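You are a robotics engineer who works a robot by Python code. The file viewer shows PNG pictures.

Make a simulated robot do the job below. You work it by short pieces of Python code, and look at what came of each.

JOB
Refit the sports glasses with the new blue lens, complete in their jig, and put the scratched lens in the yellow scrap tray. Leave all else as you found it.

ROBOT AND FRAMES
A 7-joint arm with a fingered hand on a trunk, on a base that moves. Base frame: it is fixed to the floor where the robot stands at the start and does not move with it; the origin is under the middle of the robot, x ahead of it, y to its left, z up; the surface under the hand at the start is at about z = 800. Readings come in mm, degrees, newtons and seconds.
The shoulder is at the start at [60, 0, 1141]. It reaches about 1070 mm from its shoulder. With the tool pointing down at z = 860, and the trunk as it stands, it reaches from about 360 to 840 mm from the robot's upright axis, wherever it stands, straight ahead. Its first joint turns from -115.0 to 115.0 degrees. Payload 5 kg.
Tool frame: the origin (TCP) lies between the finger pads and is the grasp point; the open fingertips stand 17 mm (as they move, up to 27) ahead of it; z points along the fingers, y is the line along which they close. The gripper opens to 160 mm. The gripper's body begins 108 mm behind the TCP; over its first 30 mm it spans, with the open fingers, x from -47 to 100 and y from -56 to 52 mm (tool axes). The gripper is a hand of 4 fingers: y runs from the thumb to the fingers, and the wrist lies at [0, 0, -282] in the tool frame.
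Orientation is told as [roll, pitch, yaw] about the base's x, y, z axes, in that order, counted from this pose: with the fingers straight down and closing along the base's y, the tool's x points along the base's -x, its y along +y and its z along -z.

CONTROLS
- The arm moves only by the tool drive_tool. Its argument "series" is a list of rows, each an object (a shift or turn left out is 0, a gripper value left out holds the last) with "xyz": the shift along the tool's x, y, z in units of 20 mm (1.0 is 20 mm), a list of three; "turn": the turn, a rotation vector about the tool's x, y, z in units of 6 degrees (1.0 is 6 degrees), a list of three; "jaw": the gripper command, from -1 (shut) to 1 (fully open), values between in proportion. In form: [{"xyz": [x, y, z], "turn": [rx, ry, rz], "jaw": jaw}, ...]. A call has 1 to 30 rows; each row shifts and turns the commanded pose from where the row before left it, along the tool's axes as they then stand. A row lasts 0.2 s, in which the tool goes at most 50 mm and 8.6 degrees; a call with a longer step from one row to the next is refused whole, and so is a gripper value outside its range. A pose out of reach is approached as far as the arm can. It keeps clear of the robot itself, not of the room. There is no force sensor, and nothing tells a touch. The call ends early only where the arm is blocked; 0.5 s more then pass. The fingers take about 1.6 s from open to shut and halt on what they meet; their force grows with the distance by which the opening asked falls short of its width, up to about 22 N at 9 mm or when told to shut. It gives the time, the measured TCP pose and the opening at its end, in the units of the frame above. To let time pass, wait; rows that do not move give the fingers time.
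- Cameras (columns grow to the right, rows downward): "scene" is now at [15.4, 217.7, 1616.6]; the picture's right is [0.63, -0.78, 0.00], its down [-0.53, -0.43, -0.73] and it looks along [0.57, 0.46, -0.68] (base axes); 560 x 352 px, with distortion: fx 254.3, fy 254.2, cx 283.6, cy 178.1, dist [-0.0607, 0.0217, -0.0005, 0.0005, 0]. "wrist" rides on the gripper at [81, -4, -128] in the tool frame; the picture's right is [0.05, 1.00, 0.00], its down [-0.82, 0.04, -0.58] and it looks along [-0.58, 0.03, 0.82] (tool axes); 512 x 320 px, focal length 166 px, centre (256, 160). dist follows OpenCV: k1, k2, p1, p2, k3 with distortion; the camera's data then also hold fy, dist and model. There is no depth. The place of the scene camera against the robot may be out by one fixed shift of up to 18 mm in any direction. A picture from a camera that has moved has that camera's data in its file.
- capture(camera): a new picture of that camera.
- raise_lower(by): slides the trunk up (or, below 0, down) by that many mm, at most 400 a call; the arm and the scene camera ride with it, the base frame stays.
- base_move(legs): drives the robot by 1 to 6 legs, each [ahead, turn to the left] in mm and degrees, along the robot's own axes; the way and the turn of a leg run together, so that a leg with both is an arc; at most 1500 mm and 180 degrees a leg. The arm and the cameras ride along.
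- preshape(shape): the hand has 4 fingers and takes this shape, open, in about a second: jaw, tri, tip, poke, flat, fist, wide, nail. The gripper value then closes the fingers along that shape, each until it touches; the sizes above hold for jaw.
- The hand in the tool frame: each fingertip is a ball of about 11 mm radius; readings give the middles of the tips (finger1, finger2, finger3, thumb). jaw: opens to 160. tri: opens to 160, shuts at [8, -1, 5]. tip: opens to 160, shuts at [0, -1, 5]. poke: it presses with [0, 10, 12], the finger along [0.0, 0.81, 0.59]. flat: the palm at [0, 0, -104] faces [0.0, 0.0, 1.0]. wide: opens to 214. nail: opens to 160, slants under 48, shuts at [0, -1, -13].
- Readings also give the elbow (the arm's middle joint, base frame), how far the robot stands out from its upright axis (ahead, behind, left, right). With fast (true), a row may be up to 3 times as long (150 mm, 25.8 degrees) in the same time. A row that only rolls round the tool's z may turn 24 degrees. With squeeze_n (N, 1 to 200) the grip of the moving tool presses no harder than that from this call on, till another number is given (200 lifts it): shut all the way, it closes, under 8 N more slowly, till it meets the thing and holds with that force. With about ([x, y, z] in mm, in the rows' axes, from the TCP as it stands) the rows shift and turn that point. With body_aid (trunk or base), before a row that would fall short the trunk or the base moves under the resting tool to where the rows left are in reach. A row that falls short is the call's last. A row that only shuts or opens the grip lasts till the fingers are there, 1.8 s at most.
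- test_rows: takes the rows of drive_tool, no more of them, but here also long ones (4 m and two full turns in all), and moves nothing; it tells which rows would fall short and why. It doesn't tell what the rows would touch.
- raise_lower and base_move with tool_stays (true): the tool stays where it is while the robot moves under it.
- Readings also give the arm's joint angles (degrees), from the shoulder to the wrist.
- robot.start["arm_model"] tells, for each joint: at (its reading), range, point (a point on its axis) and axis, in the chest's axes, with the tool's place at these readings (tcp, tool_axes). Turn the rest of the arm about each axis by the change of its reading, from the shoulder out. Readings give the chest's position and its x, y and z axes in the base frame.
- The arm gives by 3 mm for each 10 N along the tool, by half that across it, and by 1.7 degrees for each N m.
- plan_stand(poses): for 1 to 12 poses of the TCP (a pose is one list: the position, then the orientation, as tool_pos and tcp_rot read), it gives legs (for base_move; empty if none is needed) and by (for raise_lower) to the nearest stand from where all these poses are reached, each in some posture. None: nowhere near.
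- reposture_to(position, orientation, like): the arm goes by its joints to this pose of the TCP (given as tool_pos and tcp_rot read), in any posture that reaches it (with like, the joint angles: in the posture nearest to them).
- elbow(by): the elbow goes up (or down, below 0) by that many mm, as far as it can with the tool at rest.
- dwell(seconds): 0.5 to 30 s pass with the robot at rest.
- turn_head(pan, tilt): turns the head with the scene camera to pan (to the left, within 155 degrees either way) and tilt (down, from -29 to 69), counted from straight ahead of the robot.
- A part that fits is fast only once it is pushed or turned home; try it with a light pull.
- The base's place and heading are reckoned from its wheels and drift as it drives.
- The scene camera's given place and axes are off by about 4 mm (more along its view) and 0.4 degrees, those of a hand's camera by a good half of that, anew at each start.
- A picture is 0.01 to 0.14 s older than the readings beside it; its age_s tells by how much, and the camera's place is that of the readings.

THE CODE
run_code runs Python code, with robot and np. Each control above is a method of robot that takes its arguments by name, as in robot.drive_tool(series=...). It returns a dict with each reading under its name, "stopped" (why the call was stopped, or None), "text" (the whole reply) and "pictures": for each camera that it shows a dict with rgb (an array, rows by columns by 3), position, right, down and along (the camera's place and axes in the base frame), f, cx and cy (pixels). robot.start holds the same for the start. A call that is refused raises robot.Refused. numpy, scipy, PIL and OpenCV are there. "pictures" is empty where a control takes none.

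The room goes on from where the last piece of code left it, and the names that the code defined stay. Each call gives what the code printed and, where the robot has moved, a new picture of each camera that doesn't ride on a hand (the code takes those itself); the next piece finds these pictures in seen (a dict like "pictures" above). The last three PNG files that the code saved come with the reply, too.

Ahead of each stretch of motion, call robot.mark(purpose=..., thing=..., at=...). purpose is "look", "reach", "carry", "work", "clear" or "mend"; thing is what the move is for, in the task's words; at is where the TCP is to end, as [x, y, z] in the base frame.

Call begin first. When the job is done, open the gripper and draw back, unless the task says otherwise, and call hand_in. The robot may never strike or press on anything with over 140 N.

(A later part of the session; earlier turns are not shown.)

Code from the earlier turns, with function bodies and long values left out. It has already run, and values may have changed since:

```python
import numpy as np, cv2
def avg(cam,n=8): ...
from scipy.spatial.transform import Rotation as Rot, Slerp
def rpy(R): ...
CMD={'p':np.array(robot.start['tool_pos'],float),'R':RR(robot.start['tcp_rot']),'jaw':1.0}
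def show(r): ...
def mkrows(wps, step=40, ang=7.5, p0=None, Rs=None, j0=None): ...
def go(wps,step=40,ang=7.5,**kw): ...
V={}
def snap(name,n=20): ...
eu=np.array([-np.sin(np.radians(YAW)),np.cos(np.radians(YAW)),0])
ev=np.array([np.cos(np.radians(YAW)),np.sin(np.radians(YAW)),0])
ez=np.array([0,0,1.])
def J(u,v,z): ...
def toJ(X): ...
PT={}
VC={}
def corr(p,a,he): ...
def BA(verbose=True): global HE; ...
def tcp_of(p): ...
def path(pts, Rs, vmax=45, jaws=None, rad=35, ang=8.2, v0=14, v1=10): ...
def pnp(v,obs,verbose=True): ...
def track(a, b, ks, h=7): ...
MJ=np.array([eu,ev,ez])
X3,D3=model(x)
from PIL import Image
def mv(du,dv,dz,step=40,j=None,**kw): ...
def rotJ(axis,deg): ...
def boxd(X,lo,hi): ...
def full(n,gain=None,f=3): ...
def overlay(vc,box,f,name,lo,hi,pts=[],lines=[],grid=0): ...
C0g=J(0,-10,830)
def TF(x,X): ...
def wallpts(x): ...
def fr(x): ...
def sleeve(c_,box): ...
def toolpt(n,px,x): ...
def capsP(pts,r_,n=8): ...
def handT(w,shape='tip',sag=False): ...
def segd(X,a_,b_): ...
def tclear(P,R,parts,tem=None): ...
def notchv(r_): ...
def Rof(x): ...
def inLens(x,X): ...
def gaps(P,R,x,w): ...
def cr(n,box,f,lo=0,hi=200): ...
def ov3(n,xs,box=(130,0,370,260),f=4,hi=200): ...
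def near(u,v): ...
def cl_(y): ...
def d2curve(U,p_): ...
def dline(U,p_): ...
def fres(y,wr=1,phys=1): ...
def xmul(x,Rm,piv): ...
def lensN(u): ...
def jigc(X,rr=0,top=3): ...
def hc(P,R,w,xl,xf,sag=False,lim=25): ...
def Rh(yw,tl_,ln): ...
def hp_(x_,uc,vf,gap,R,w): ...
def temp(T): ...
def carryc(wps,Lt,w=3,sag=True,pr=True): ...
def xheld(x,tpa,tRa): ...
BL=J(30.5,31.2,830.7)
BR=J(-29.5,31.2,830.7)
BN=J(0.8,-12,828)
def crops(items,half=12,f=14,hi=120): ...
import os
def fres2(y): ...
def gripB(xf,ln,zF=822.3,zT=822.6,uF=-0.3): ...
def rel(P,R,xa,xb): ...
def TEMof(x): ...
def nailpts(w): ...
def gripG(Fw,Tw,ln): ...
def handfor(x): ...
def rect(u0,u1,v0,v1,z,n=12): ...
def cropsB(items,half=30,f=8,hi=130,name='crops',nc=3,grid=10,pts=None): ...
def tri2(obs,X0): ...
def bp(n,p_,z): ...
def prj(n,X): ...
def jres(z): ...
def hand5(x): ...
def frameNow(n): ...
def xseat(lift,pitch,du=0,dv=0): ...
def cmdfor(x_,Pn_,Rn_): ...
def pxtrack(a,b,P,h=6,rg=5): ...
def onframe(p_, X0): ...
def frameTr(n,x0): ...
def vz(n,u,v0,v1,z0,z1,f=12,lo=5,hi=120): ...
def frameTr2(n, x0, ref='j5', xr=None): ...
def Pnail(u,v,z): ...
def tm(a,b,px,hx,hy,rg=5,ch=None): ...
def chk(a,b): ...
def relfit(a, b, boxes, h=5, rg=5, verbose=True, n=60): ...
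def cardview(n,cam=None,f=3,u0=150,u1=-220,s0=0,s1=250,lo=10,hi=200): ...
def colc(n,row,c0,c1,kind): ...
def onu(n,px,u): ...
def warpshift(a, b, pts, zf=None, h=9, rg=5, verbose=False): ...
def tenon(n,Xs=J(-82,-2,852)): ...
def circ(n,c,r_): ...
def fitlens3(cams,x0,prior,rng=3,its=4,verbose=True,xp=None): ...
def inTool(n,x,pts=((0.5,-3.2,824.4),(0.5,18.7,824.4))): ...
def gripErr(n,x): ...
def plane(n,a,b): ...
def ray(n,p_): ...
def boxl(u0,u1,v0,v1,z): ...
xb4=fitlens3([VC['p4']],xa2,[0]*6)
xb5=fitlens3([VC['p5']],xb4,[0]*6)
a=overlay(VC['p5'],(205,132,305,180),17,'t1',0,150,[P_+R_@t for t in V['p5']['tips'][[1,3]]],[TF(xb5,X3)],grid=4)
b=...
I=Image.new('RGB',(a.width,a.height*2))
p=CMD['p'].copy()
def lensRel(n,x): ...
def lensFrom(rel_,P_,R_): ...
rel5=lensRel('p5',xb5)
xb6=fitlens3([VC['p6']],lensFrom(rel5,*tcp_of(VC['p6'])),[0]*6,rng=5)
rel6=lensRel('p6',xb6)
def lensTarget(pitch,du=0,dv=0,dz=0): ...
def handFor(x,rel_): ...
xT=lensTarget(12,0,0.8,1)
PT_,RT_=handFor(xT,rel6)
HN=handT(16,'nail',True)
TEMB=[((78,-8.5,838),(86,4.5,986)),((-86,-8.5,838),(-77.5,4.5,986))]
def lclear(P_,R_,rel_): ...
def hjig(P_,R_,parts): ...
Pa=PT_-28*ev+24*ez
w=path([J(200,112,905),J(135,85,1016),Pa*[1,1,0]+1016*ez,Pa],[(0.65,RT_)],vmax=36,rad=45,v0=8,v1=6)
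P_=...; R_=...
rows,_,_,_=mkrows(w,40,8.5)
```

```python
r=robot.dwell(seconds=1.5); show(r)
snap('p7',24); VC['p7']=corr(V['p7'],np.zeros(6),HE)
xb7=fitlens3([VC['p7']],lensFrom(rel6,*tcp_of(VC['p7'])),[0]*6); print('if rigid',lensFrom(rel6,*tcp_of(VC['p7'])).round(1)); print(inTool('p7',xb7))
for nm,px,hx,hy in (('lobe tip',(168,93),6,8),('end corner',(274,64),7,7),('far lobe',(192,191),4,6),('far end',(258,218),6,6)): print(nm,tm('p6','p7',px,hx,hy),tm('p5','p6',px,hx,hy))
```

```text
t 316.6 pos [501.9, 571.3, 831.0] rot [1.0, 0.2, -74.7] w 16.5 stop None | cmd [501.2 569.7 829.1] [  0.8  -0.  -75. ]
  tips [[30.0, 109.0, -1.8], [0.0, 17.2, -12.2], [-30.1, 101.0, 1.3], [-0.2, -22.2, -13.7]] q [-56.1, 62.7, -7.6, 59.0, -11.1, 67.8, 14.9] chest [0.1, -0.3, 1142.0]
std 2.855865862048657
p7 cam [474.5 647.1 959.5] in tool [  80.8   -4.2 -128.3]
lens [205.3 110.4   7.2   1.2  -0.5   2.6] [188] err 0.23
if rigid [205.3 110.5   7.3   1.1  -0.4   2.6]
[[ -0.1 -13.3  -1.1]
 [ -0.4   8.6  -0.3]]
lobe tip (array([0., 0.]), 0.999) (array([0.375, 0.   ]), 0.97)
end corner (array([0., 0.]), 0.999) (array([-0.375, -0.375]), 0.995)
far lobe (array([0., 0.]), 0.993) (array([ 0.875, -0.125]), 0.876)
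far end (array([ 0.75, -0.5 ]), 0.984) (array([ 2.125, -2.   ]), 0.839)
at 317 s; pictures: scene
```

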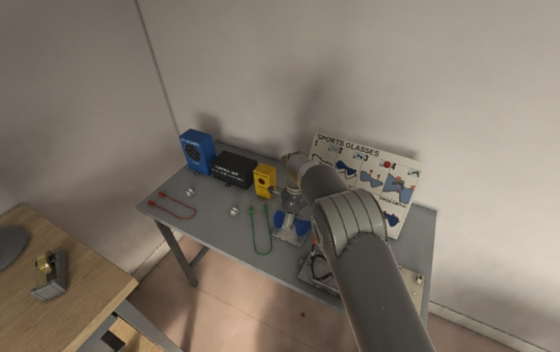

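```python
xT=lensTarget(12.6,0,0.8,1); PT_,RT_=handFor(xT,rel6)
Pa=PT_-33*ev+22*ez
w=path([J(200,112,905),J(135,85,1016),Pa*[1,1,0]+1016*ez,Pa],[(0.65,RT_)],vmax=32,rad=45,v0=8,v1=6)
print(len(w),min(lclear(P_,R_,rel6) for P_,R_,_,_ in w),hjig(Pa,RT_,HN))
r=go(w)
snap('p8',24); VC['p8']=corr(V['p8'],np.zeros(6),HE); full('p8')
V['sp8']=avg('scene',12)
```

```text
19 10.8 {'thumb': ('nw', 22.9)}
t 320.8 pos [404.9, 341.5, 862.1] rot [14.7, 0.6, -77.1] w 16.2 stop None | cmd [405.7 339.4 860.9] [ 14.7   0.5 -77.2]
  tips [[30.6, 114.2, -6.2], [-0.7, 16.0, -12.3], [-29.9, 112.2, -5.3], [-0.2, -23.6, -11.9]] q [-62.8, 28.0, -15.2, 126.1, -9.4, 17.0, 37.8] chest [0.0, 0.0, 1142.1]
std 3.265613898345683
p8 cam [353.2 409.3 985.5] in tool [  78.9   -3.  -127.5]
std 0.7392787832983004
at 321 s; pictures: scene, full.png
```

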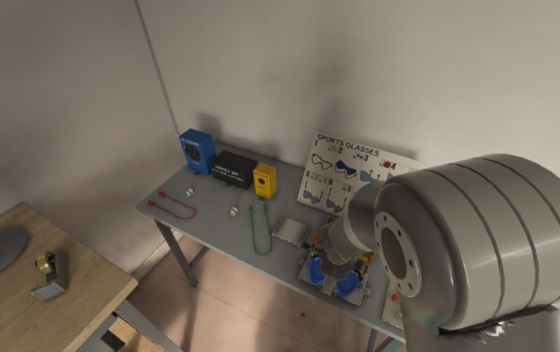

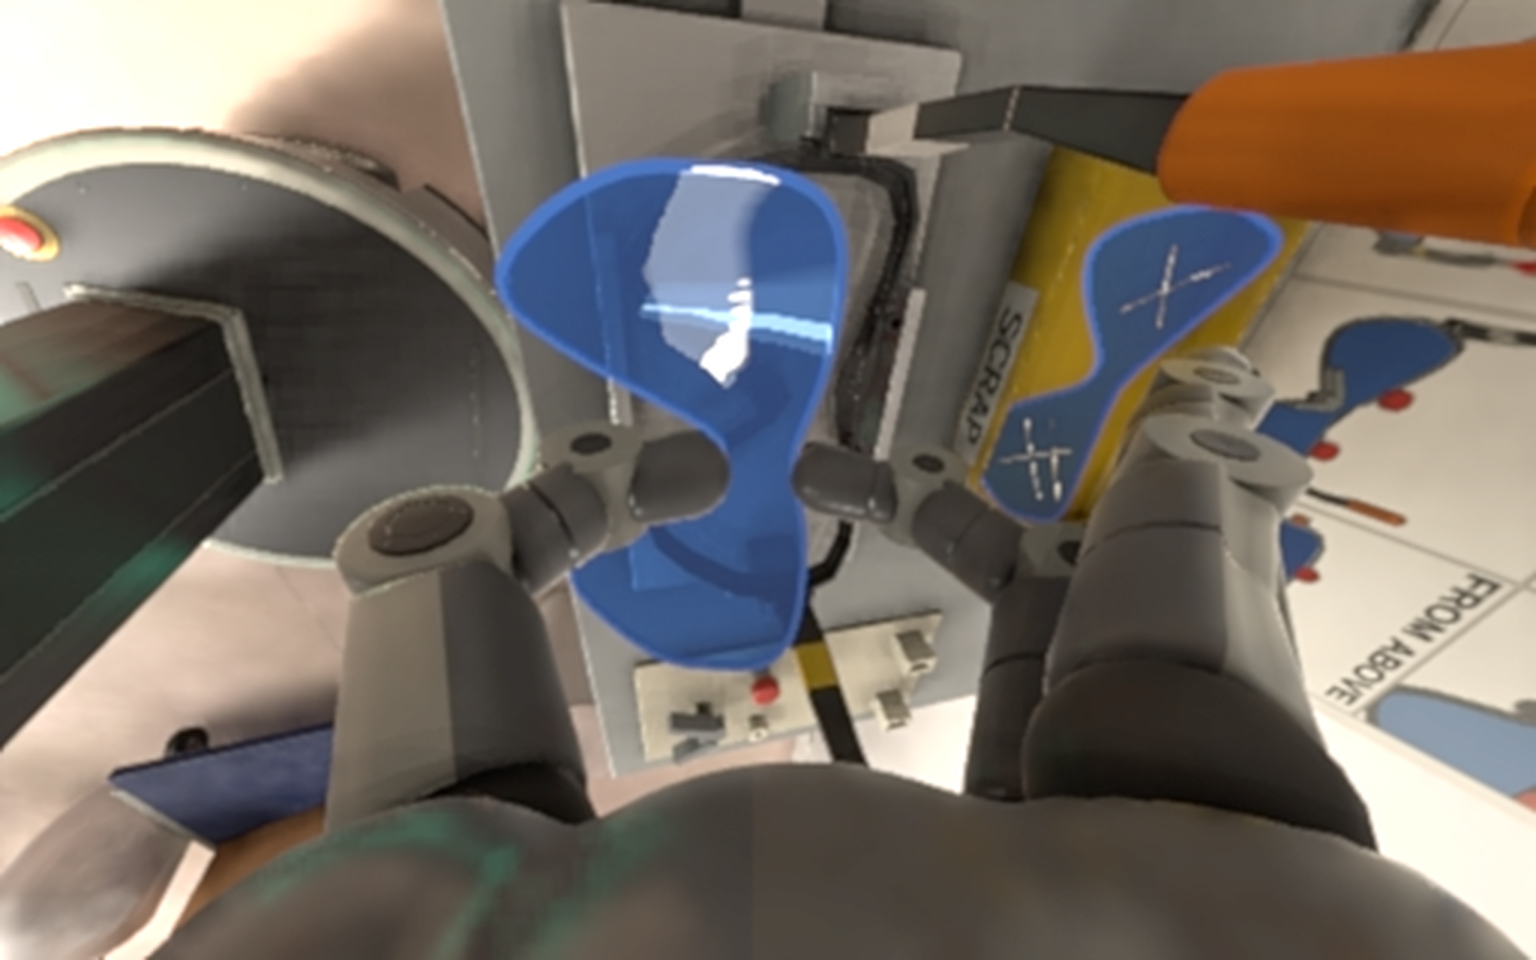

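```python
ks=['jigNL','jigFL','wFL','hL','hingeT','frameC','wallNL','rackNL','rectL','sockL','jigNR']
crops([('p8',PT[k]) for k in ks[:10]],half=12,f=14,hi=160)
xb8=fitlens3([VC['p8']],lensFrom(rel6,*tcp_of(VC['p8'])),[0]*6); print('if rigid',lensFrom(rel6,*tcp_of(VC['p8'])).round(1)); print(inTool('p8',xb8))
for ref in ('b1','b2','n2','n3','j14','d1','n5'):
    if ref in VC:
        try: print(ref,track(ref,'p8',['jigNL','jigFL','wFL','hL','k_wall','frameC','hingeT','k_scrap','wallNL'],4))
        except Exception as e: print(ref,e)
print({k:prj('p8',PT[k]).round(1).tolist() for k in ks})
overlay(VC['p8'],(160,0,330,240),5,'t1',0,200,[BL,BR,BN],[X3,TF(xb8,X3)])
```

```text
lens [ -0.3 -32.5  31.9 -15.9   0.4   0.7] [184] err 0.15
if rigid [ -0.5 -31.9  33.  -12.6   0.1   0.1]
[[  0.2 -13.8  -0.7]
 [  0.1   8.1  -1.2]]
b1 {'jigFL': (np.float64(320.07), np.float64(16.62)), 'k_wall': (np.float64(303.71), np.float64(95.35)), 'k_scrap': (np.float64(334.71), np.float64(110.96))}
b2 {'jigFL': (np.float64(320.13), np.float64(16.65)), 'k_wall': (np.float64(303.76), np.float64(96.3))}
n2 {'jigFL': (np.float64(320.21), np.float64(16.41)), 'frameC': (np.float64(303.63), np.float64(57.14))}
n3 {'wFL': (np.float64(307.48), np.float64(96.48)), 'frameC': (np.float64(304.08), np.float64(57.01)), 'wallNL': (np.float64(203.64), np.float64(79.13))}
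j14 {'k_wall': (np.float64(304.14), np.float64(95.18)), 'frameC': (np.float64(304.04), np.float64(57.63)), 'wallNL': (np.float64(203.31), np.float64(77.8))}
d1 {'jigFL': (np.float64(321.52), np.float64(15.8)), 'frameC': (np.float64(304.59), np.float64(58.5))}
n5 {'frameC': (np.float64(303.63), np.float64(56.62))}
{'jigNL': [186.1, -1.2], 'jigFL': [321.2, 15.7], 'wFL': [308.4, 96.1], 'hL': [298.3, 106.8], 'hingeT': [290.9, 39.4], 'frameC': [305.7, 56.2], 'wallNL': [204.4, 77.1], 'rackNL': [211.3, 221.8], 'rectL': [306.6, 221.6], 'sockL': [254.5, 228.2], 'jigNR': [211.0, 196.7]}
at 321 s; pictures: tmp.png, crops.png, t1.png
```

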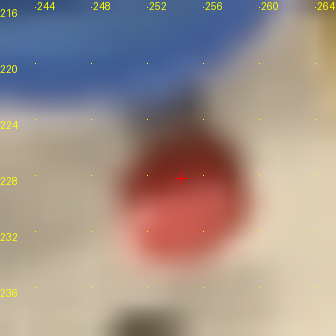

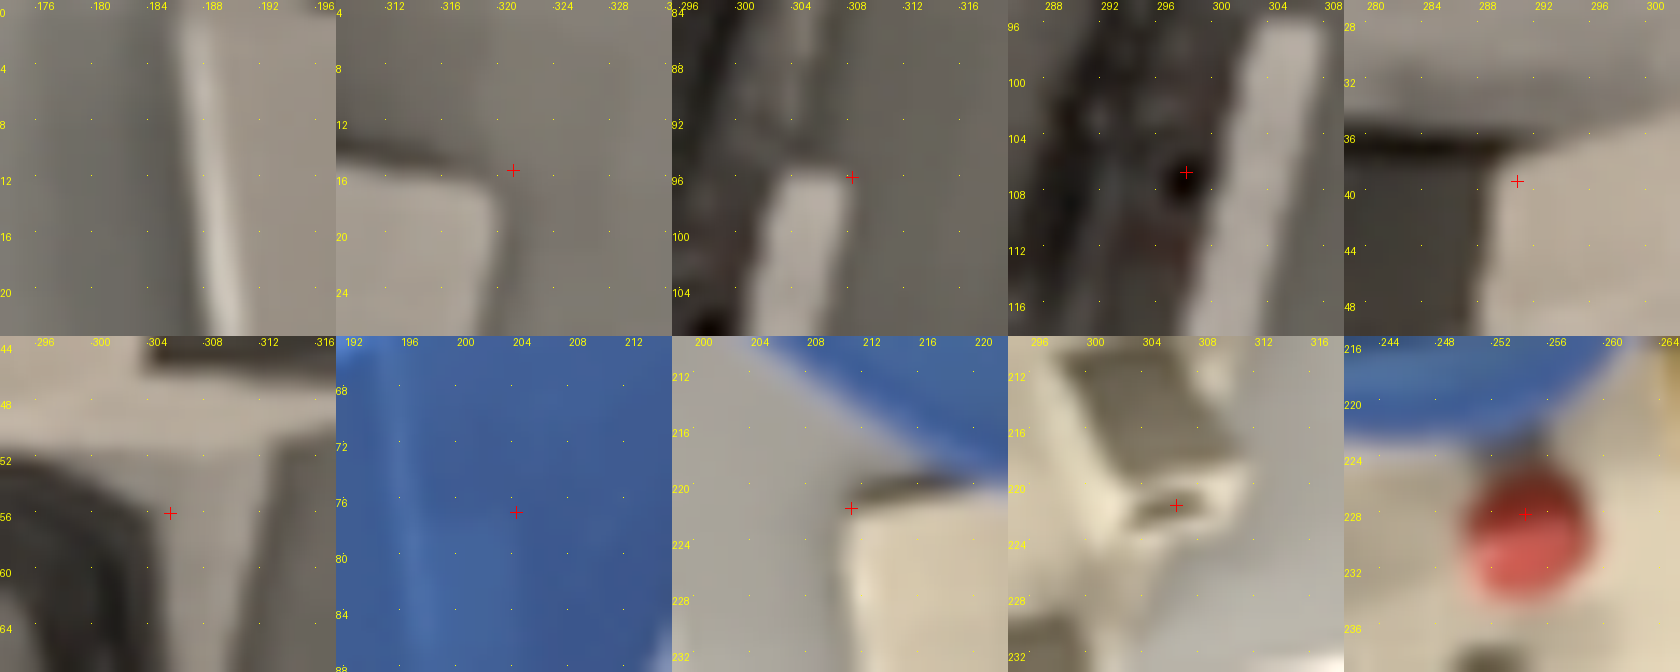

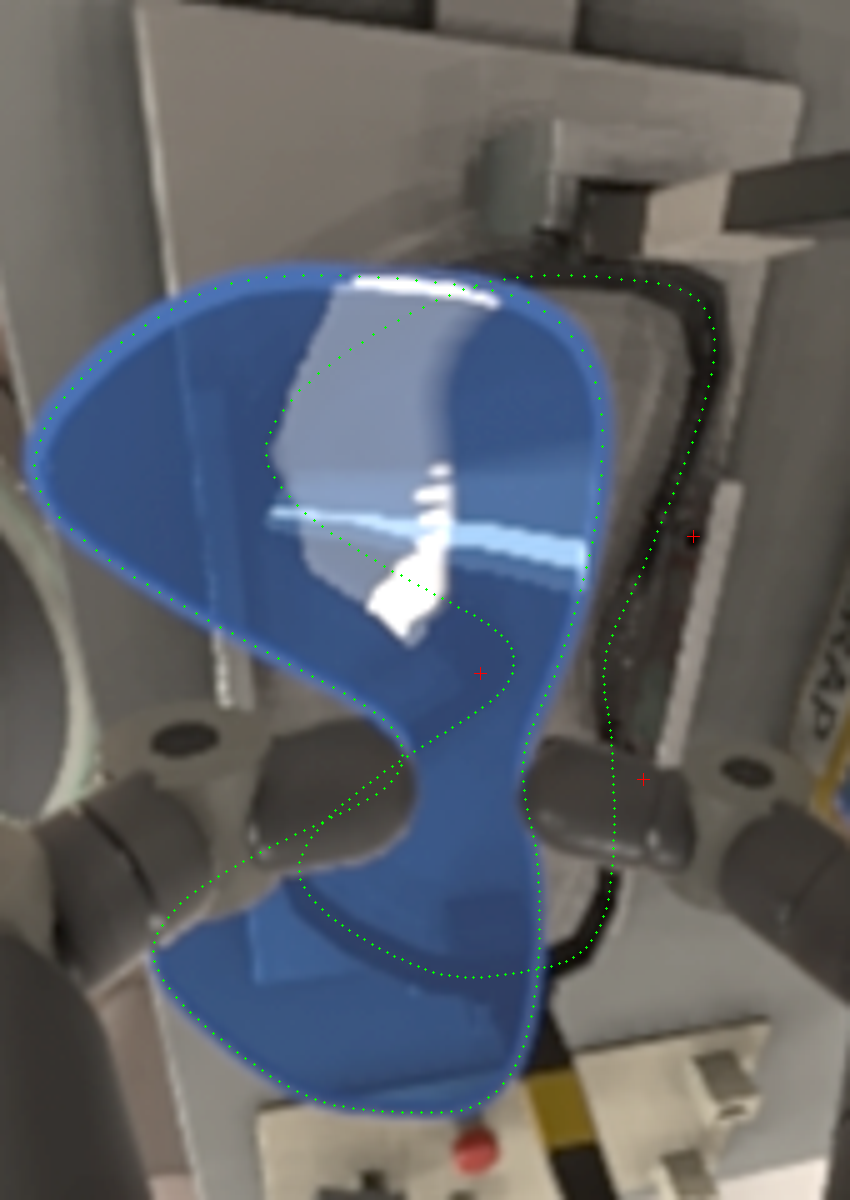

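```python
obs={'jigFL':(320.1,16.5),'wFL':(307.5,96.3),'hL':(297.9,107.3),'frameC':(303.9,57.1),'wallNL':(203.6,78.5),'rackNL':(211,221.3),'rectL':(305.8,221.7)}
P_,R_=pnp('p8',obs)
xb8=fitlens3([VC['p8']],xb8,[0]*6); rel8=lensRel('p8',xb8); print(inTool('p8',xb8))
print(rpy(R_).round(2))
for pit in (15.9,15,14):
    xT=lensTarget(pit,0,1.0,1); PT_,RT_=handFor(xT,rel8); print(pit,xT.round(1),'tcp',toJ(PT_).round(1),rpy(RT_).round(1),tclear(PT_,RT_,HN)['cam'],hjig(PT_,RT_,HN),lclear(PT_,RT_,rel8))
# left hinge now against the original pictures
cropsB([(n,J(82,-8,852)) for n in ('n2','n3','p8')],half=20,f=14,hi=130,nc=3,grid=0,pts=lambda n:[J(82,-8.5,854.5),J(82,-8.5,872)])
```

```text
p8 tcp [  1.1 -20.3 861.9] act-cmd [0.3 1.5 1.1] rms 0.29
lens [  0.5 -31.9  32.6 -15.9   0.3   0.6] [184] err 0.15
[[  0.2 -13.8  -0.7]
 [  0.1   8.1  -1.2]]
[ 14.7    0.51 -77.18]
15.9 [  0.   -0.   13.  -15.9  -0.    0. ] tcp [  0.4  11.6 842.3] [ 14.7   0.3 -77.9] 2.3 {'thumb': ('nw', 15.5), 'f2': ('fw', 21.1), 'f1': ('tray', 24.2), 'f3': ('tray', 23.9)} 1.5
15 [ -0.    0.1  12.4 -15.    0.    0. ] tcp [  0.4  11.7 841.3] [ 13.8   0.3 -77.9] 0.3 {'thumb': ('nw', 15.6), 'f2': ('fw', 19.8), 'f1': ('tray', 21.8), 'f3': ('tray', 21.4)} 1.5
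14 [ -0.    0.3  11.6 -14.    0.    0. ] tcp [  0.4  11.8 840.2] [ 12.8   0.3 -77.9] -1.9 {'thumb': ('nw', 15.6), 'f2': ('fw', 18.4), 'f1': ('tray', 19.0), 'f3': ('tray', 18.7)} 1.5
at 321 s; pictures: crops.png
```

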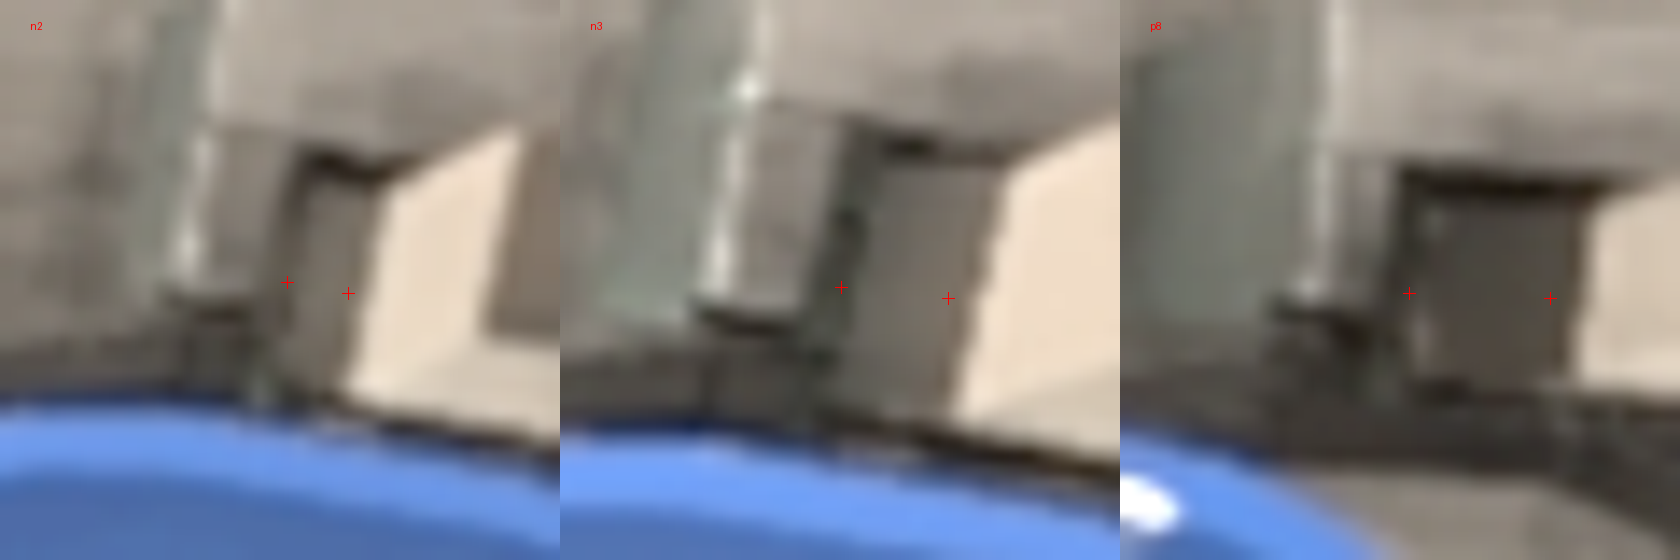

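```python
xT=lensTarget(15.6,0,1.0,1); PT_,RT_=handFor(xT,rel8)
P8,R8=tcp_of(VC['p8'])
Pc=CMD['p']+(PT_-P8); Rc=RT_@R8.T@CMD['R']; print(toJ(Pc).round(1),rpy(Rc).round(1))
w=path([Pc-12*ev+9*ez,Pc+5*ez],[(0.5,Rc)],vmax=7,rad=8,v0=4,v1=2.5); print(len(w))
r=go(w)
snap('p9',24); VC['p9']=corr(V['p9'],np.zeros(6),HE); full('p9')
o=track('p8','p9',['jigFL','wFL','hL','frameC','wallNL','rackNL','rectL','k_wall','jigNR'],4); print(o)
P_,R_=pnp('p9',o)
xb9=fitlens3([VC['p9']],lensFrom(rel8,P_,R_),[0]*6); print('if rigid',lensFrom(rel8,P_,R_).round(1),'target',xT.round(1)); print(inTool('p9',xb9))
overlay(VC['p9'],(160,0,330,240),5,'t1',0,200,[BL,BR,BN],[X3,TF(xb9,X3)])
```

```text
[  0.   10.2 840.9] [ 14.5   0.3 -77.9]
6
t 322.3 pos [436.1, 347.3, 846.7] rot [14.7, 0.6, -77.5] w 16.2 stop None | cmd [437.1 345.2 845.9] [ 14.5   0.3 -77.9]
  tips [[30.6, 114.2, -6.2], [-0.7, 16.0, -12.3], [-29.9, 112.2, -5.3], [-0.2, -23.6, -11.9]] q [-58.4, 32.1, -13.1, 121.4, -8.7, 17.2, 35.3] chest [0.0, 0.0, 1142.1]
std 3.0869730576775396
p9 cam [384.5 416.7 969.7] in tool [  80.2   -3.2 -127.1]
{'jigFL': (np.float64(296.04), np.float64(10.79)), 'wFL': (np.float64(285.88), np.float64(102.15)), 'wallNL': (np.float64(157.36), np.float64(83.19)), 'rackNL': (np.float64(192.62), np.float64(234.2)), 'rectL': (np.float64(297.26), np.float64(231.93)), 'jigNR': (np.float64(188.69), np.float64(209.62))}
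p9 tcp [  2.1  10.2 846. ] act-cmd [2.1 0.  0.1] rms 0.33
lens [  1.8  -1.7  17.2 -16.4   0.6  -0.1] [186] err 0.2
if rigid [  1.7  -1.4  16.7 -15.9   0.3   0.1] target [ -0.    0.   12.8 -15.6  -0.    0. ]
[[  0.3 -13.9  -1.3]
 [  0.1   8.   -1.9]]
at 322 s; pictures: scene, full.png, t1.png
```

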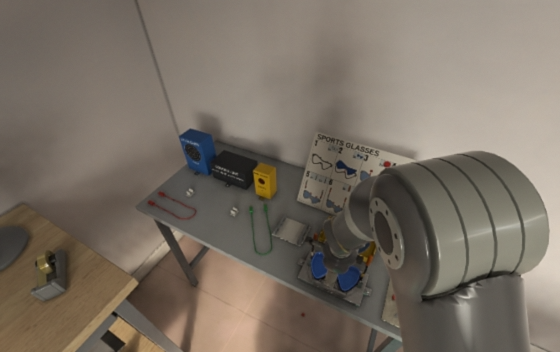

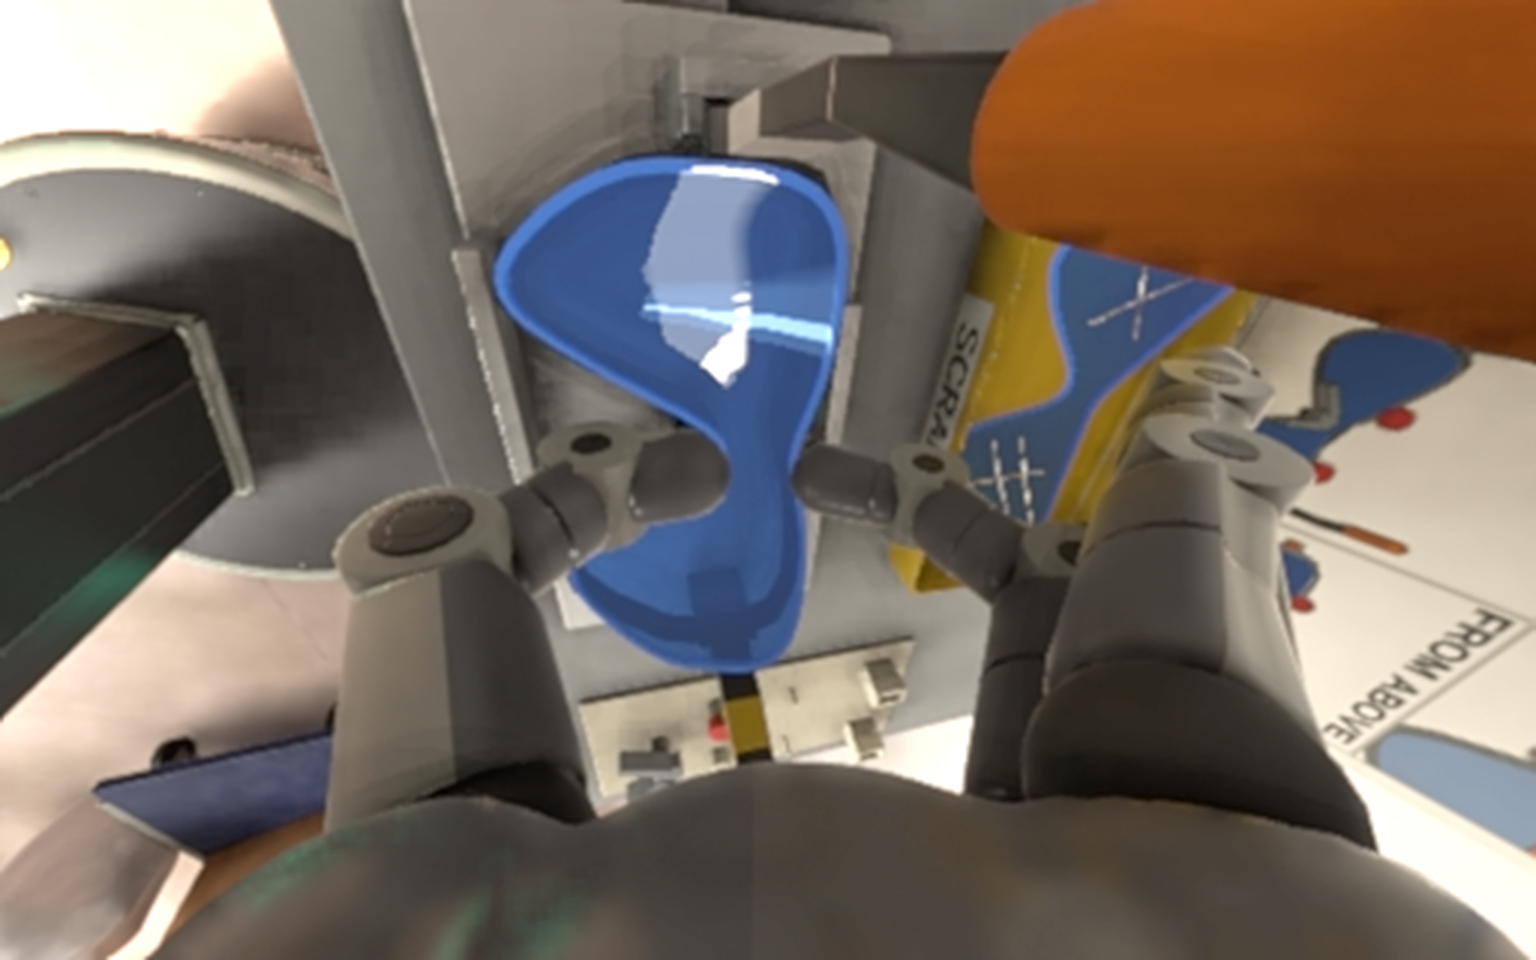

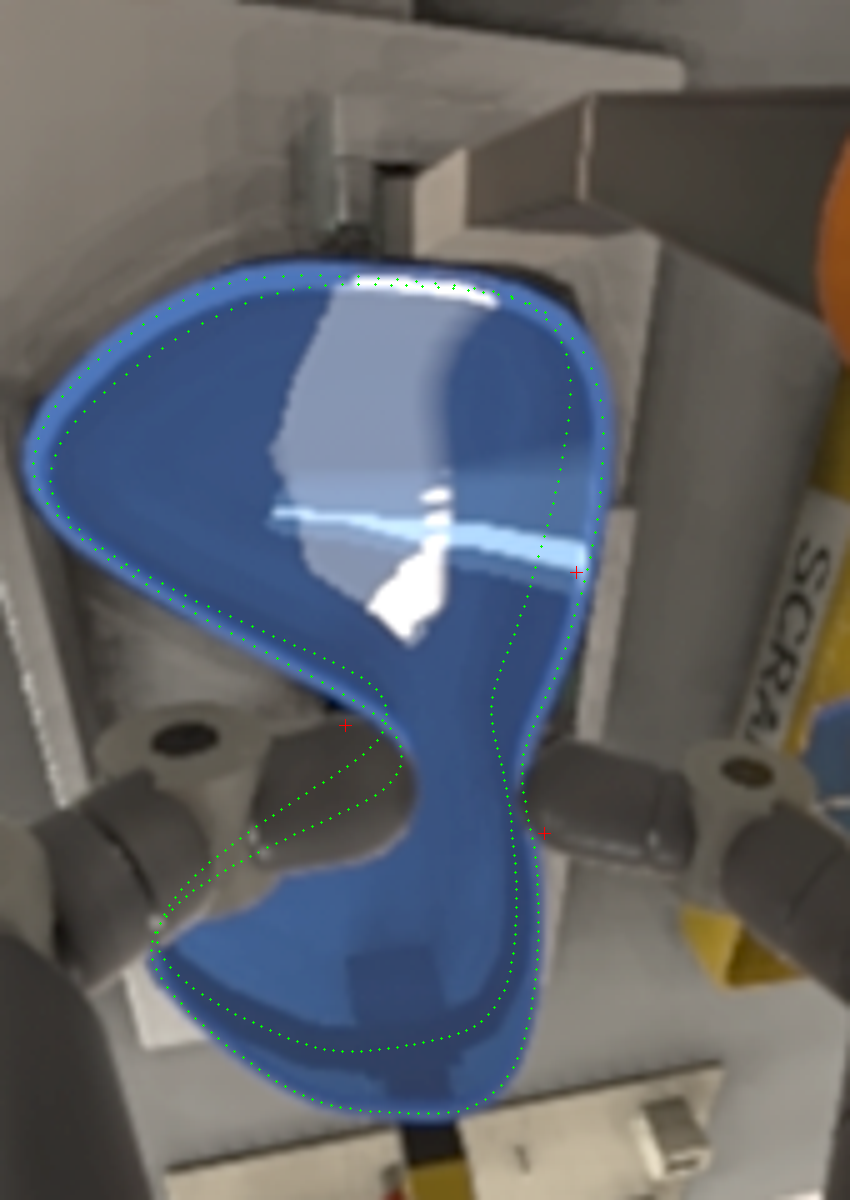

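```python
xT=lensTarget(16.2,0,1.0,1); d=xT[:3]-xb9[:3]; print(d)
p=CMD['p'].copy(); R_=rotJ((0,1,0),-0.4)@CMD['R'] if False else CMD['R']
r=go([(p+d[0]*eu+d[1]*0.8*ev-1*ez,R_,None,1.5),(p+d[0]*eu+d[1]*0.8*ev+d[2]*ez,R_,None,1.4)])
snap('p10',24); VC['p10']=corr(V['p10'],np.zeros(6),HE)
KJ=['jigFL','wFL','wallNL','rackNL','rectL','jigNR','rRa','rRb']
o=track('p9','p10',KJ,4); print(list(o))
P_,R_=pnp('p10',o); rel9=lensRel('p9',xb9)
xb10=fitlens3([VC['p10']],lensFrom(rel9,P_,R_),[0]*6); print('if rigid',lensFrom(rel9,P_,R_).round(1),'target',xT.round(1)); print(inTool('p10',xb10))
print('tips',toJ(TF(xb10,np.array([J(46,-53.6,832.3),J(-45,-53.6,832.3)]))).round(1))
overlay(VC['p10'],(160,0,330,240),5,'t1',0,200,[BL,BR,BN],[X3,TF(xb10,X3)])
```

```text
[-1.75366185  1.64517058 -3.89487999]
t 323.6 pos [439.4, 347.4, 843.0] rot [14.7, 0.6, -77.5] w 16.2 stop None | cmd [438.7 343.8 842. ] [ 14.5   0.3 -77.9]
  tips [[30.6, 114.2, -6.2], [-0.7, 16.0, -12.3], [-29.9, 112.2, -5.3], [-0.2, -23.6, -11.9]] q [-57.9, 32.6, -12.9, 121.2, -8.5, 16.7, 35.2] chest [-0.1, 0.0, 1142.1]
std 3.4055428715222376
p10 cam [387.3 416.  966.2] in tool [  79.5   -3.8 -127.5]
['wFL', 'wallNL', 'rackNL', 'rectL', 'jigNR', 'rRa']
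p10 tcp [  0.8  13.1 842.6] act-cmd [2.5 1.6 0.5] rms 0.35
lens [  0.5   1.   13.8 -16.1   0.4  -0.2] [186] err 0.2
if rigid [  0.5   1.2  13.7 -16.4   0.5  -0.2] target [ -0.   -0.1  13.3 -16.2   0.    0. ]
[[  0.3 -14.1  -1.3]
 [  0.1   7.8  -1.8]]
tips [[ 46.7 -51.4 834.2]
 [-44.3 -51.6 833.6]]
at 324 s; pictures: scene, t1.png
```

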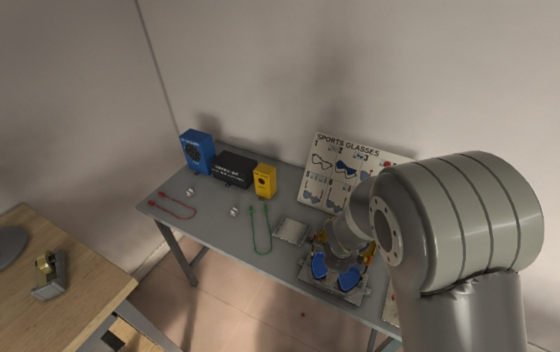

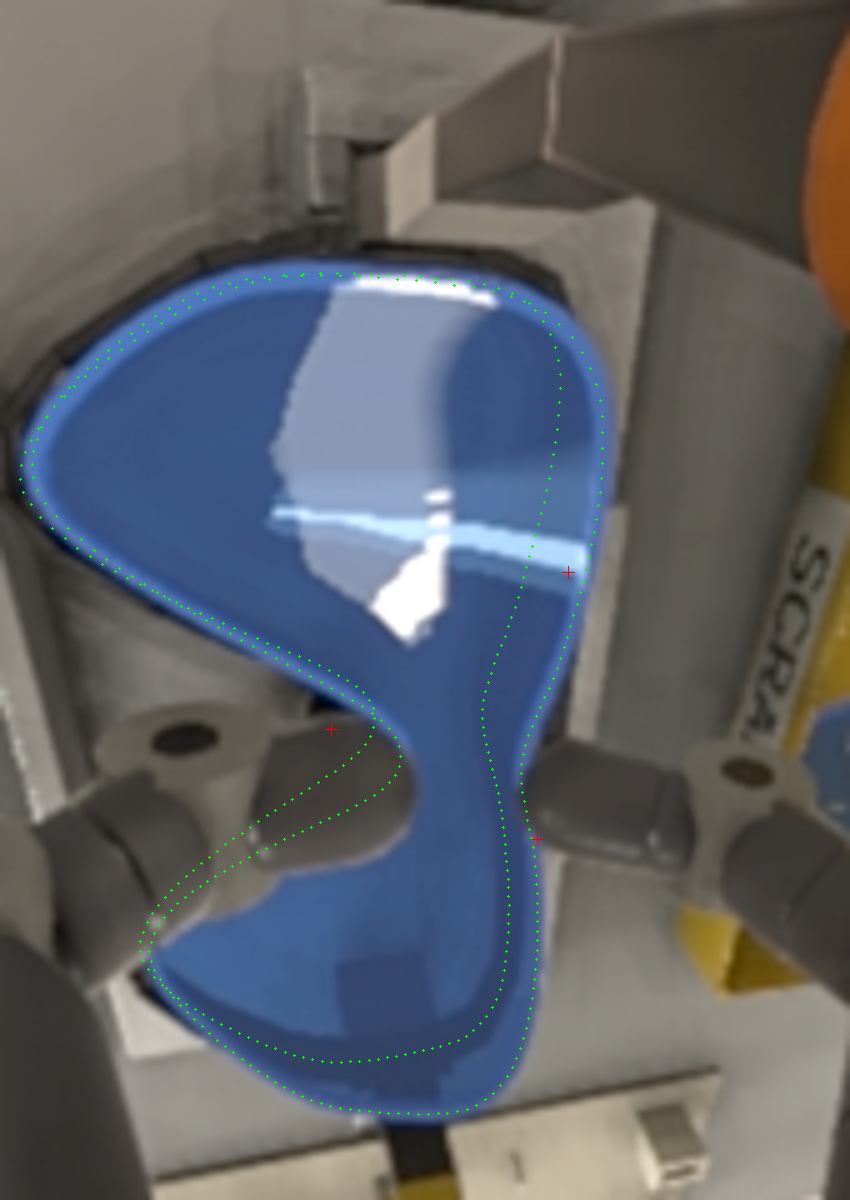

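```python
r=mv(-0.6,-1.0,-1.4,step=1.0)
snap('p11',24); VC['p11']=corr(V['p11'],np.zeros(6),HE)
o=track('p10','p11',KJ,4); print(list(o))
P_,R_=pnp('p11',o); rel10=lensRel('p10',xb10)
xb11=fitlens3([VC['p11']],lensFrom(rel10,P_,R_),[0]*6); print('if rigid',lensFrom(rel10,P_,R_).round(1),'target',xT.round(1)); print(inTool('p11',xb11))
print('tips',toJ(TF(xb11,np.array([J(46,-53.6,832.3),J(-45,-53.6,832.3)]))).round(1))
a=overlay(VC['p11'],(150,40,250,130),10,'t1',0,150,[],[X3,TF(xb11,X3)]); b=overlay(VC['p11'],(175,170,275,240),8,'t1',0,200,[],[X3,TF(xb11,X3)]); os.remove('/tmp/t1.png')
I=Image.new('RGB',(1800,900)); I.paste(a,(0,0)); I.paste(b,(1000,0)); I.save('/tmp/crops.png')
```

```text
t 324.1 pos [439.8, 345.3, 842.5] rot [14.8, 0.6, -77.5] w 16.2 stop None | cmd [437.8 343.  840.6] [ 14.5   0.3 -77.9]
  tips [[30.6, 114.2, -6.2], [-0.7, 16.0, -12.3], [-29.9, 112.2, -5.3], [-0.2, -23.6, -11.9]] q [-57.8, 32.7, -12.9, 121.4, -8.4, 16.4, 35.2] chest [0.0, 0.0, 1142.1]
std 3.691562777144596
p11 cam [386.  414.8 965. ] in tool [  80.8   -5.2 -127.2]
['wFL', 'wallNL', 'rackNL', 'rectL', 'jigNR', 'rRa', 'rRb']
p11 tcp [ -0.1  12.3 841.7] act-cmd [2.3 1.8 1. ] rms 0.31
lens [ -0.3   0.3  12.9 -16.2   0.5  -0.3] [185] err 0.21
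if rigid [ -0.3   0.3  12.8 -16.2   0.4  -0.3] target [ -0.   -0.1  13.3 -16.2   0.    0. ]
[[  0.3 -14.   -1.3]
 [  0.2   7.9  -1.9]]
tips [[ 45.9 -52.1 833.3]
 [-45.1 -52.4 832.5]]
at 324 s; pictures: scene, crops.png
```

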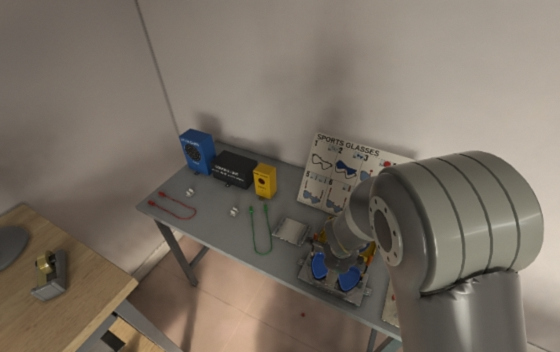

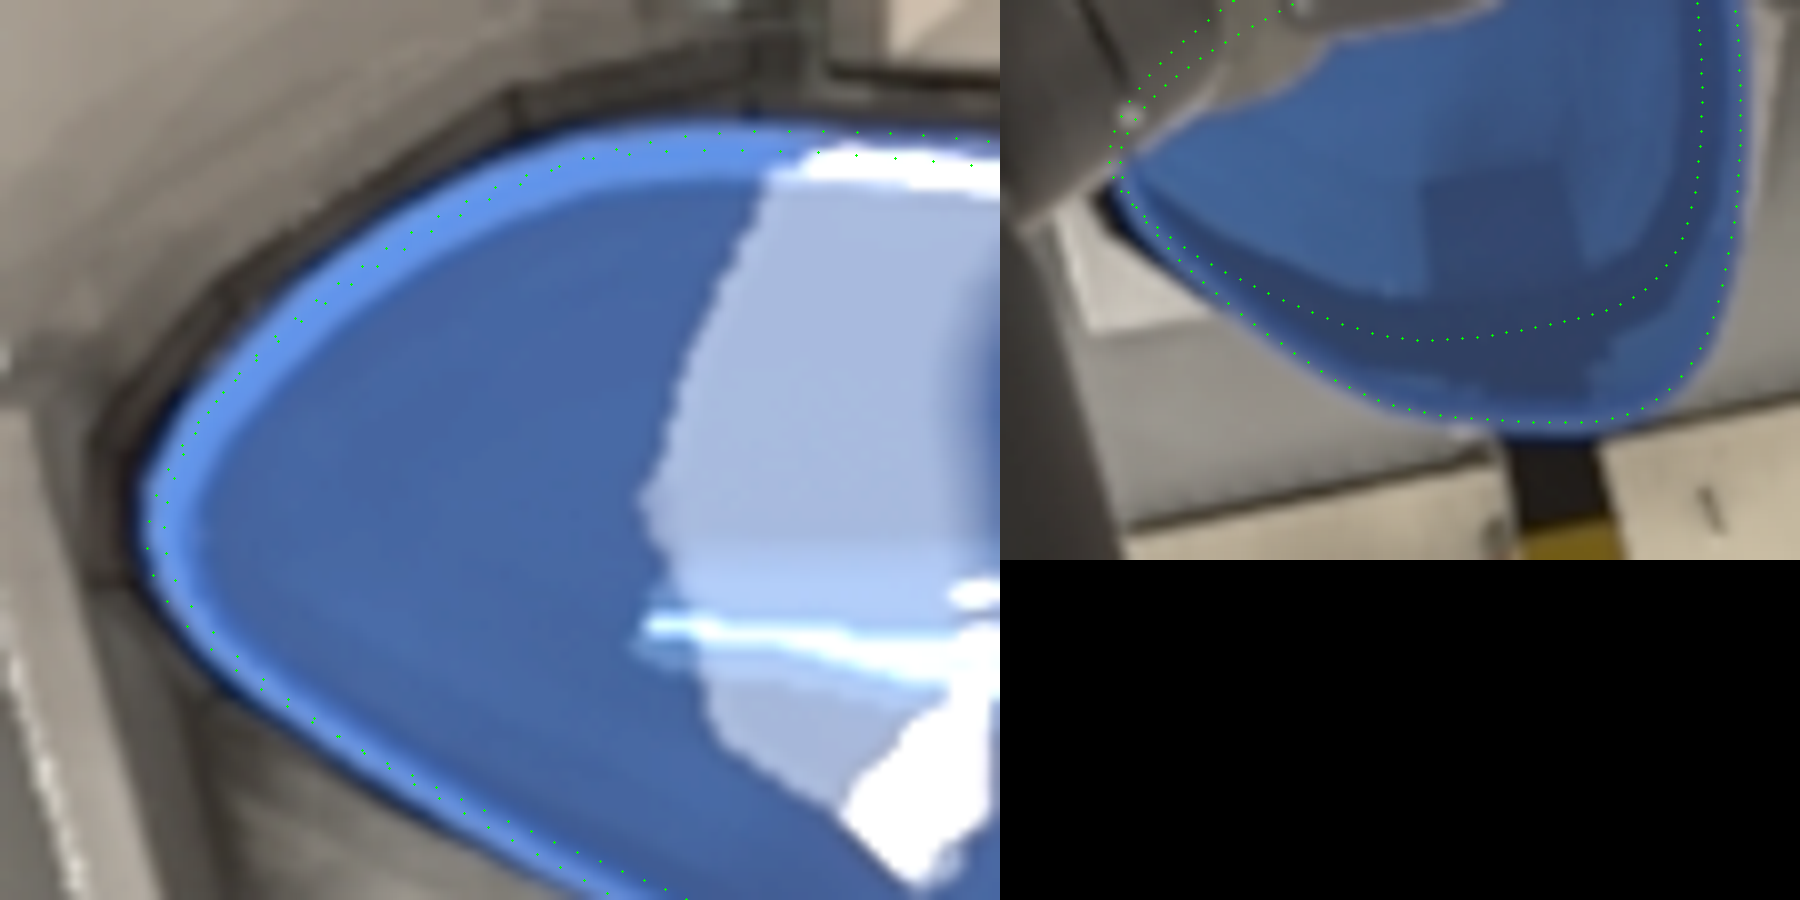

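```python
robot.mark(purpose="clear",thing="new blue lens, let down into the frame",at=[float(a) for a in CMD['p']+2*ez])
p=CMD['p'].copy(); R_=CMD['R']
r=go([(p,R_,w_/80-1) for w_ in (19,23,27,31,35)]+[(p+1*ez,R_,39/80-1)])
snap('p12',24); VC['p12']=corr(V['p12'],np.zeros(6),HE); full('p12')
o=track('p11','p12',KJ,4); print(list(o))
P_,R_=pnp('p12',o)
xb12=fitlens3([VC['p12']],[0,0.5,1,0,0,0],[0]*6,rng=5)
overlay(VC['p12'],(140,20,310,240),5,'t1',0,170,[BL,BR,BN],[X3])
```

```text
t 326.6 pos [438.6, 346.1, 843.1] rot [14.8, 0.6, -77.5] w 43.5 stop None | cmd [437.8 343.  841.6] [ 14.5   0.3 -77.9]
  tips [[30.2, 125.3, -14.9], [0.3, 30.0, -12.2], [-29.6, 125.6, -15.0], [0.3, -34.6, -14.3]] q [-57.9, 32.5, -12.9, 121.5, -8.5, 16.5, 35.2] chest [0.0, 0.1, 1142.1]
std 3.456436332712123
p12 cam [386.6 414.9 965.9] in tool [  79.7   -3.5 -127.1]
['wFL', 'rackNL', 'rectL', 'jigNR', 'rRa', 'rRb']
p12 tcp [ -0.9  11.3 841.8] act-cmd [1.4 0.8 0.1] rms 0.27
lens [ -1.3 -11.6  11.  -12.5   0.6  -0. ] [190] err 0.19
at 327 s; pictures: scene, full.png, t1.png
```

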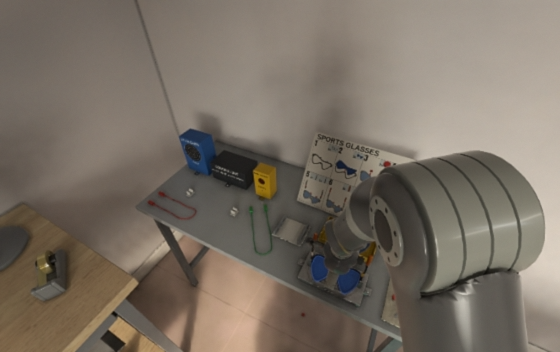

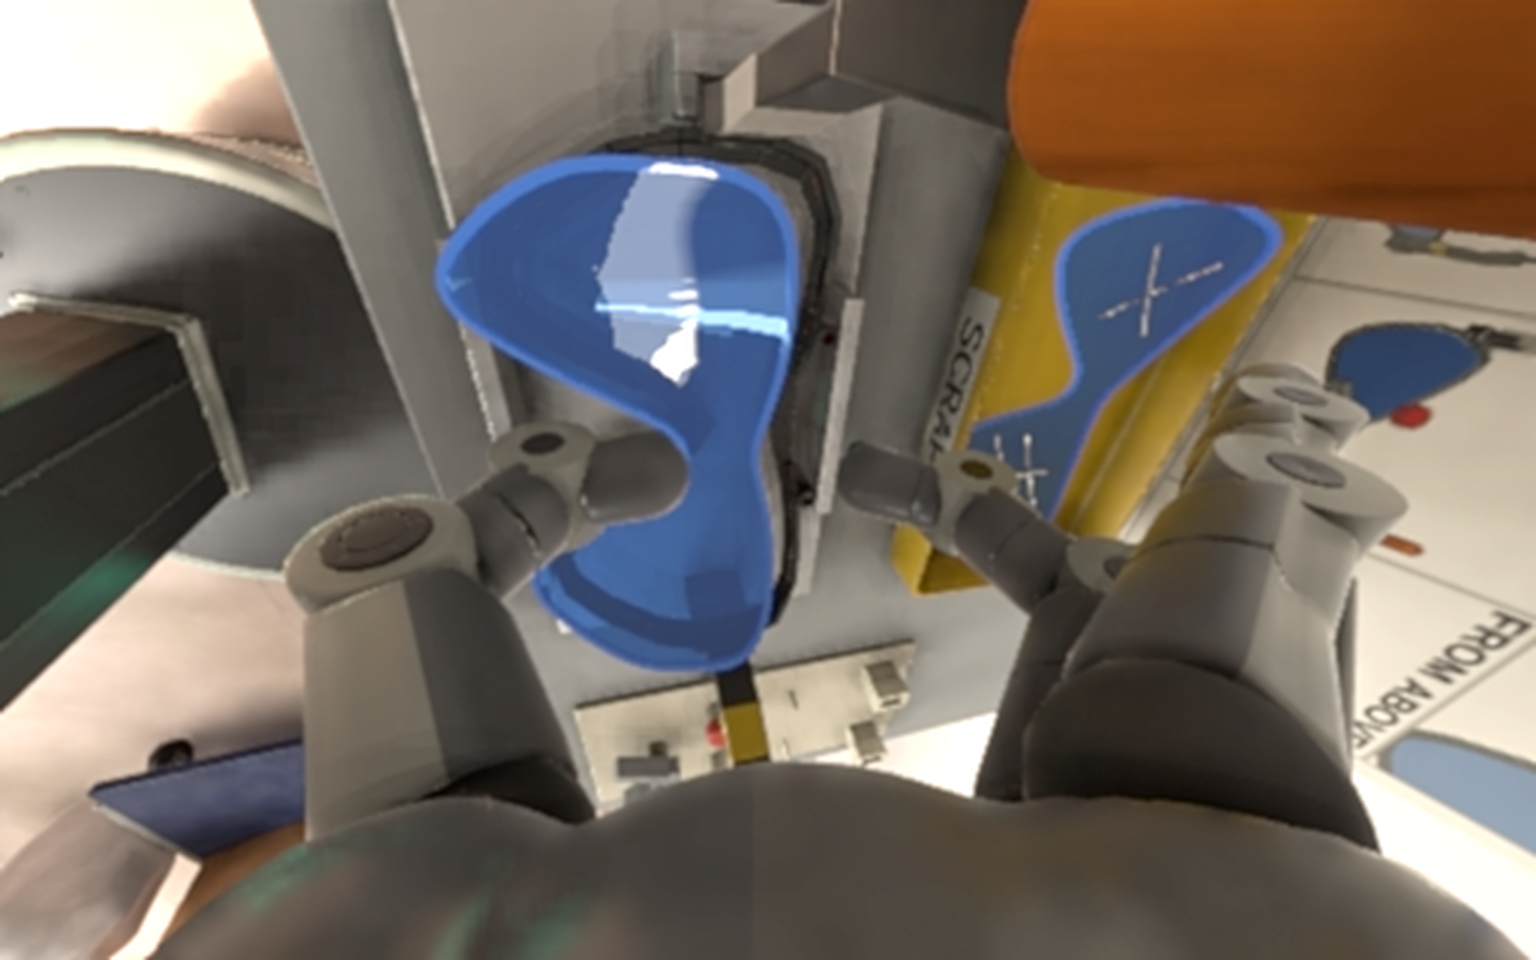

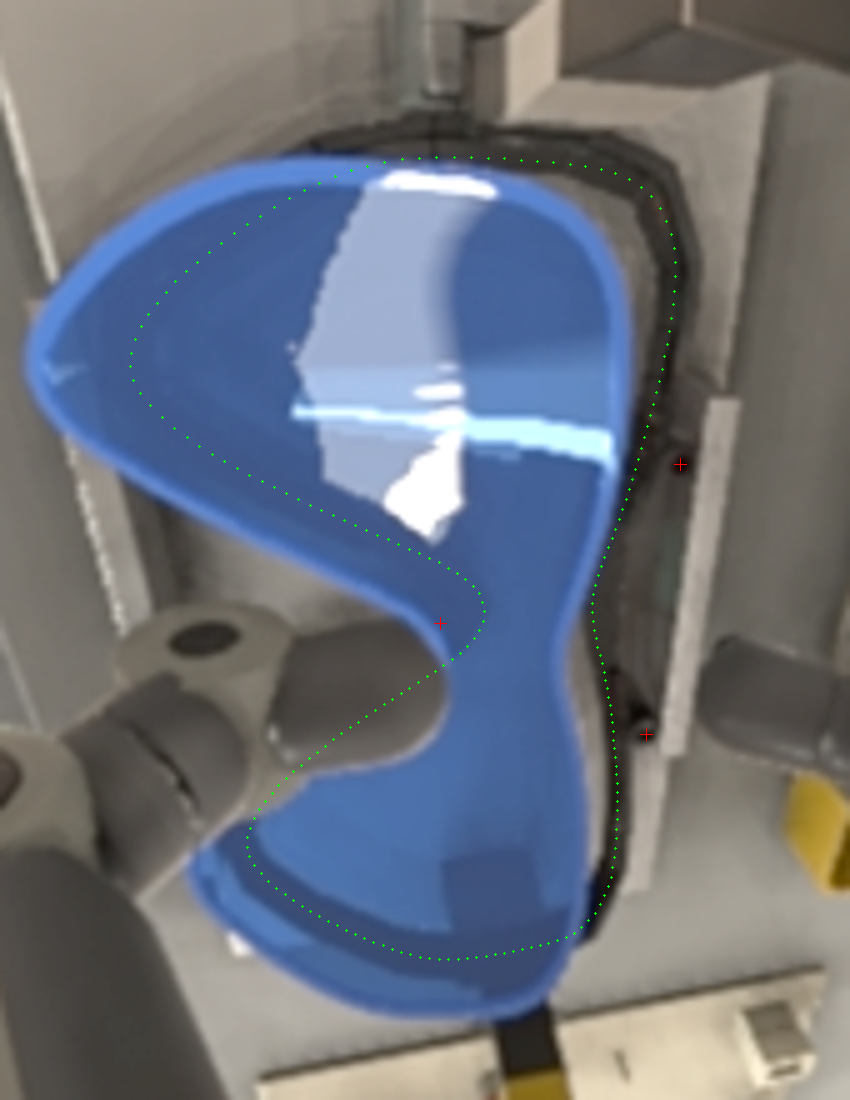

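```python
print(inTool('p12',xb12),toJ(TF(xb12,np.array([J(0.5,-3.2,824.4),J(46,-53.6,832.3),J(-45,-53.6,832.3)]))).round(1))
robot.mark(purpose="mend",thing="new blue lens back over its recess",at=[float(a) for a in CMD['p']-7*ez+1.5*ev])
p=CMD['p'].copy(); R_=CMD['R']
r=go([(p+0.3*eu+0.5*ev-0.3*ez,R_,35/80-1),(p+0.6*eu+1*ev-1*ez,R_,31/80-1),(p+0.8*eu+1.5*ev-2.2*ez,R_,27/80-1),(p+0.8*eu+1.5*ev-3.6*ez,R_,23/80-1),(p+0.8*eu+1.5*ev-7*ez,R_,None,1.7)])
snap('p13',24); VC['p13']=corr(V['p13'],np.zeros(6),HE)
o=track('p11','p13',KJ,4); print(list(o))
P_,R_=pnp('p13',o)
xb13=fitlens3([VC['p13']],lensTarget(9,0,1,0),[0]*6,rng=6)
print(inTool('p13',xb13),toJ(TF(xb13,np.array([J(0.5,-3.2,824.4),J(46,-53.6,832.3),J(-45,-53.6,832.3)]))).round(1))
overlay(VC['p13'],(140,20,310,240),5,'t1',0,170,[BL,BR,BN],[X3])
```

```text
[[  0.2 -25.5  -1.9]
 [  0.1  -3.6  -0.9]] [[ -0.8 -13.8 837. ]
 [ 44.7 -64.7 834.3]
 [-46.3 -64.6 833.4]]
t 328.8 pos [439.4, 345.4, 835.6] rot [14.7, 0.7, -77.4] w 22.2 stop None | cmd [439.2 344.1 834.6] [ 14.5   0.3 -77.9]
  tips [[30.9, 124.3, -15.2], [1.0, 23.9, -11.3], [-30.2, 122.4, -12.7], [0.3, -24.3, -14.1]] q [-57.7, 33.5, -12.7, 121.2, -8.2, 15.7, 35.4] chest [0.1, 0.2, 1142.1]
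std 3.9285638171422
p13 cam [387.6 415.8 959.7] in tool [  81.5   -2.8 -128. ]
['jigFL', 'wFL', 'wallNL', 'rackNL', 'rectL', 'jigNR']
p13 tcp [  0.   12.4 835.6] act-cmd [1.6 0.4 1. ] rms 0.7
lens [ -0.2   0.4   8.1 -11.6  -0.2   1. ] [192] err 0.22
[[  0.4 -14.1  -2. ]
 [  0.7   7.7  -0.8]] [[  0.4  -1.8 833.9]
 [ 45.  -53.5 831.3]
 [-46.  -52.  831.8]]
at 329 s; pictures: scene, t1.png
```

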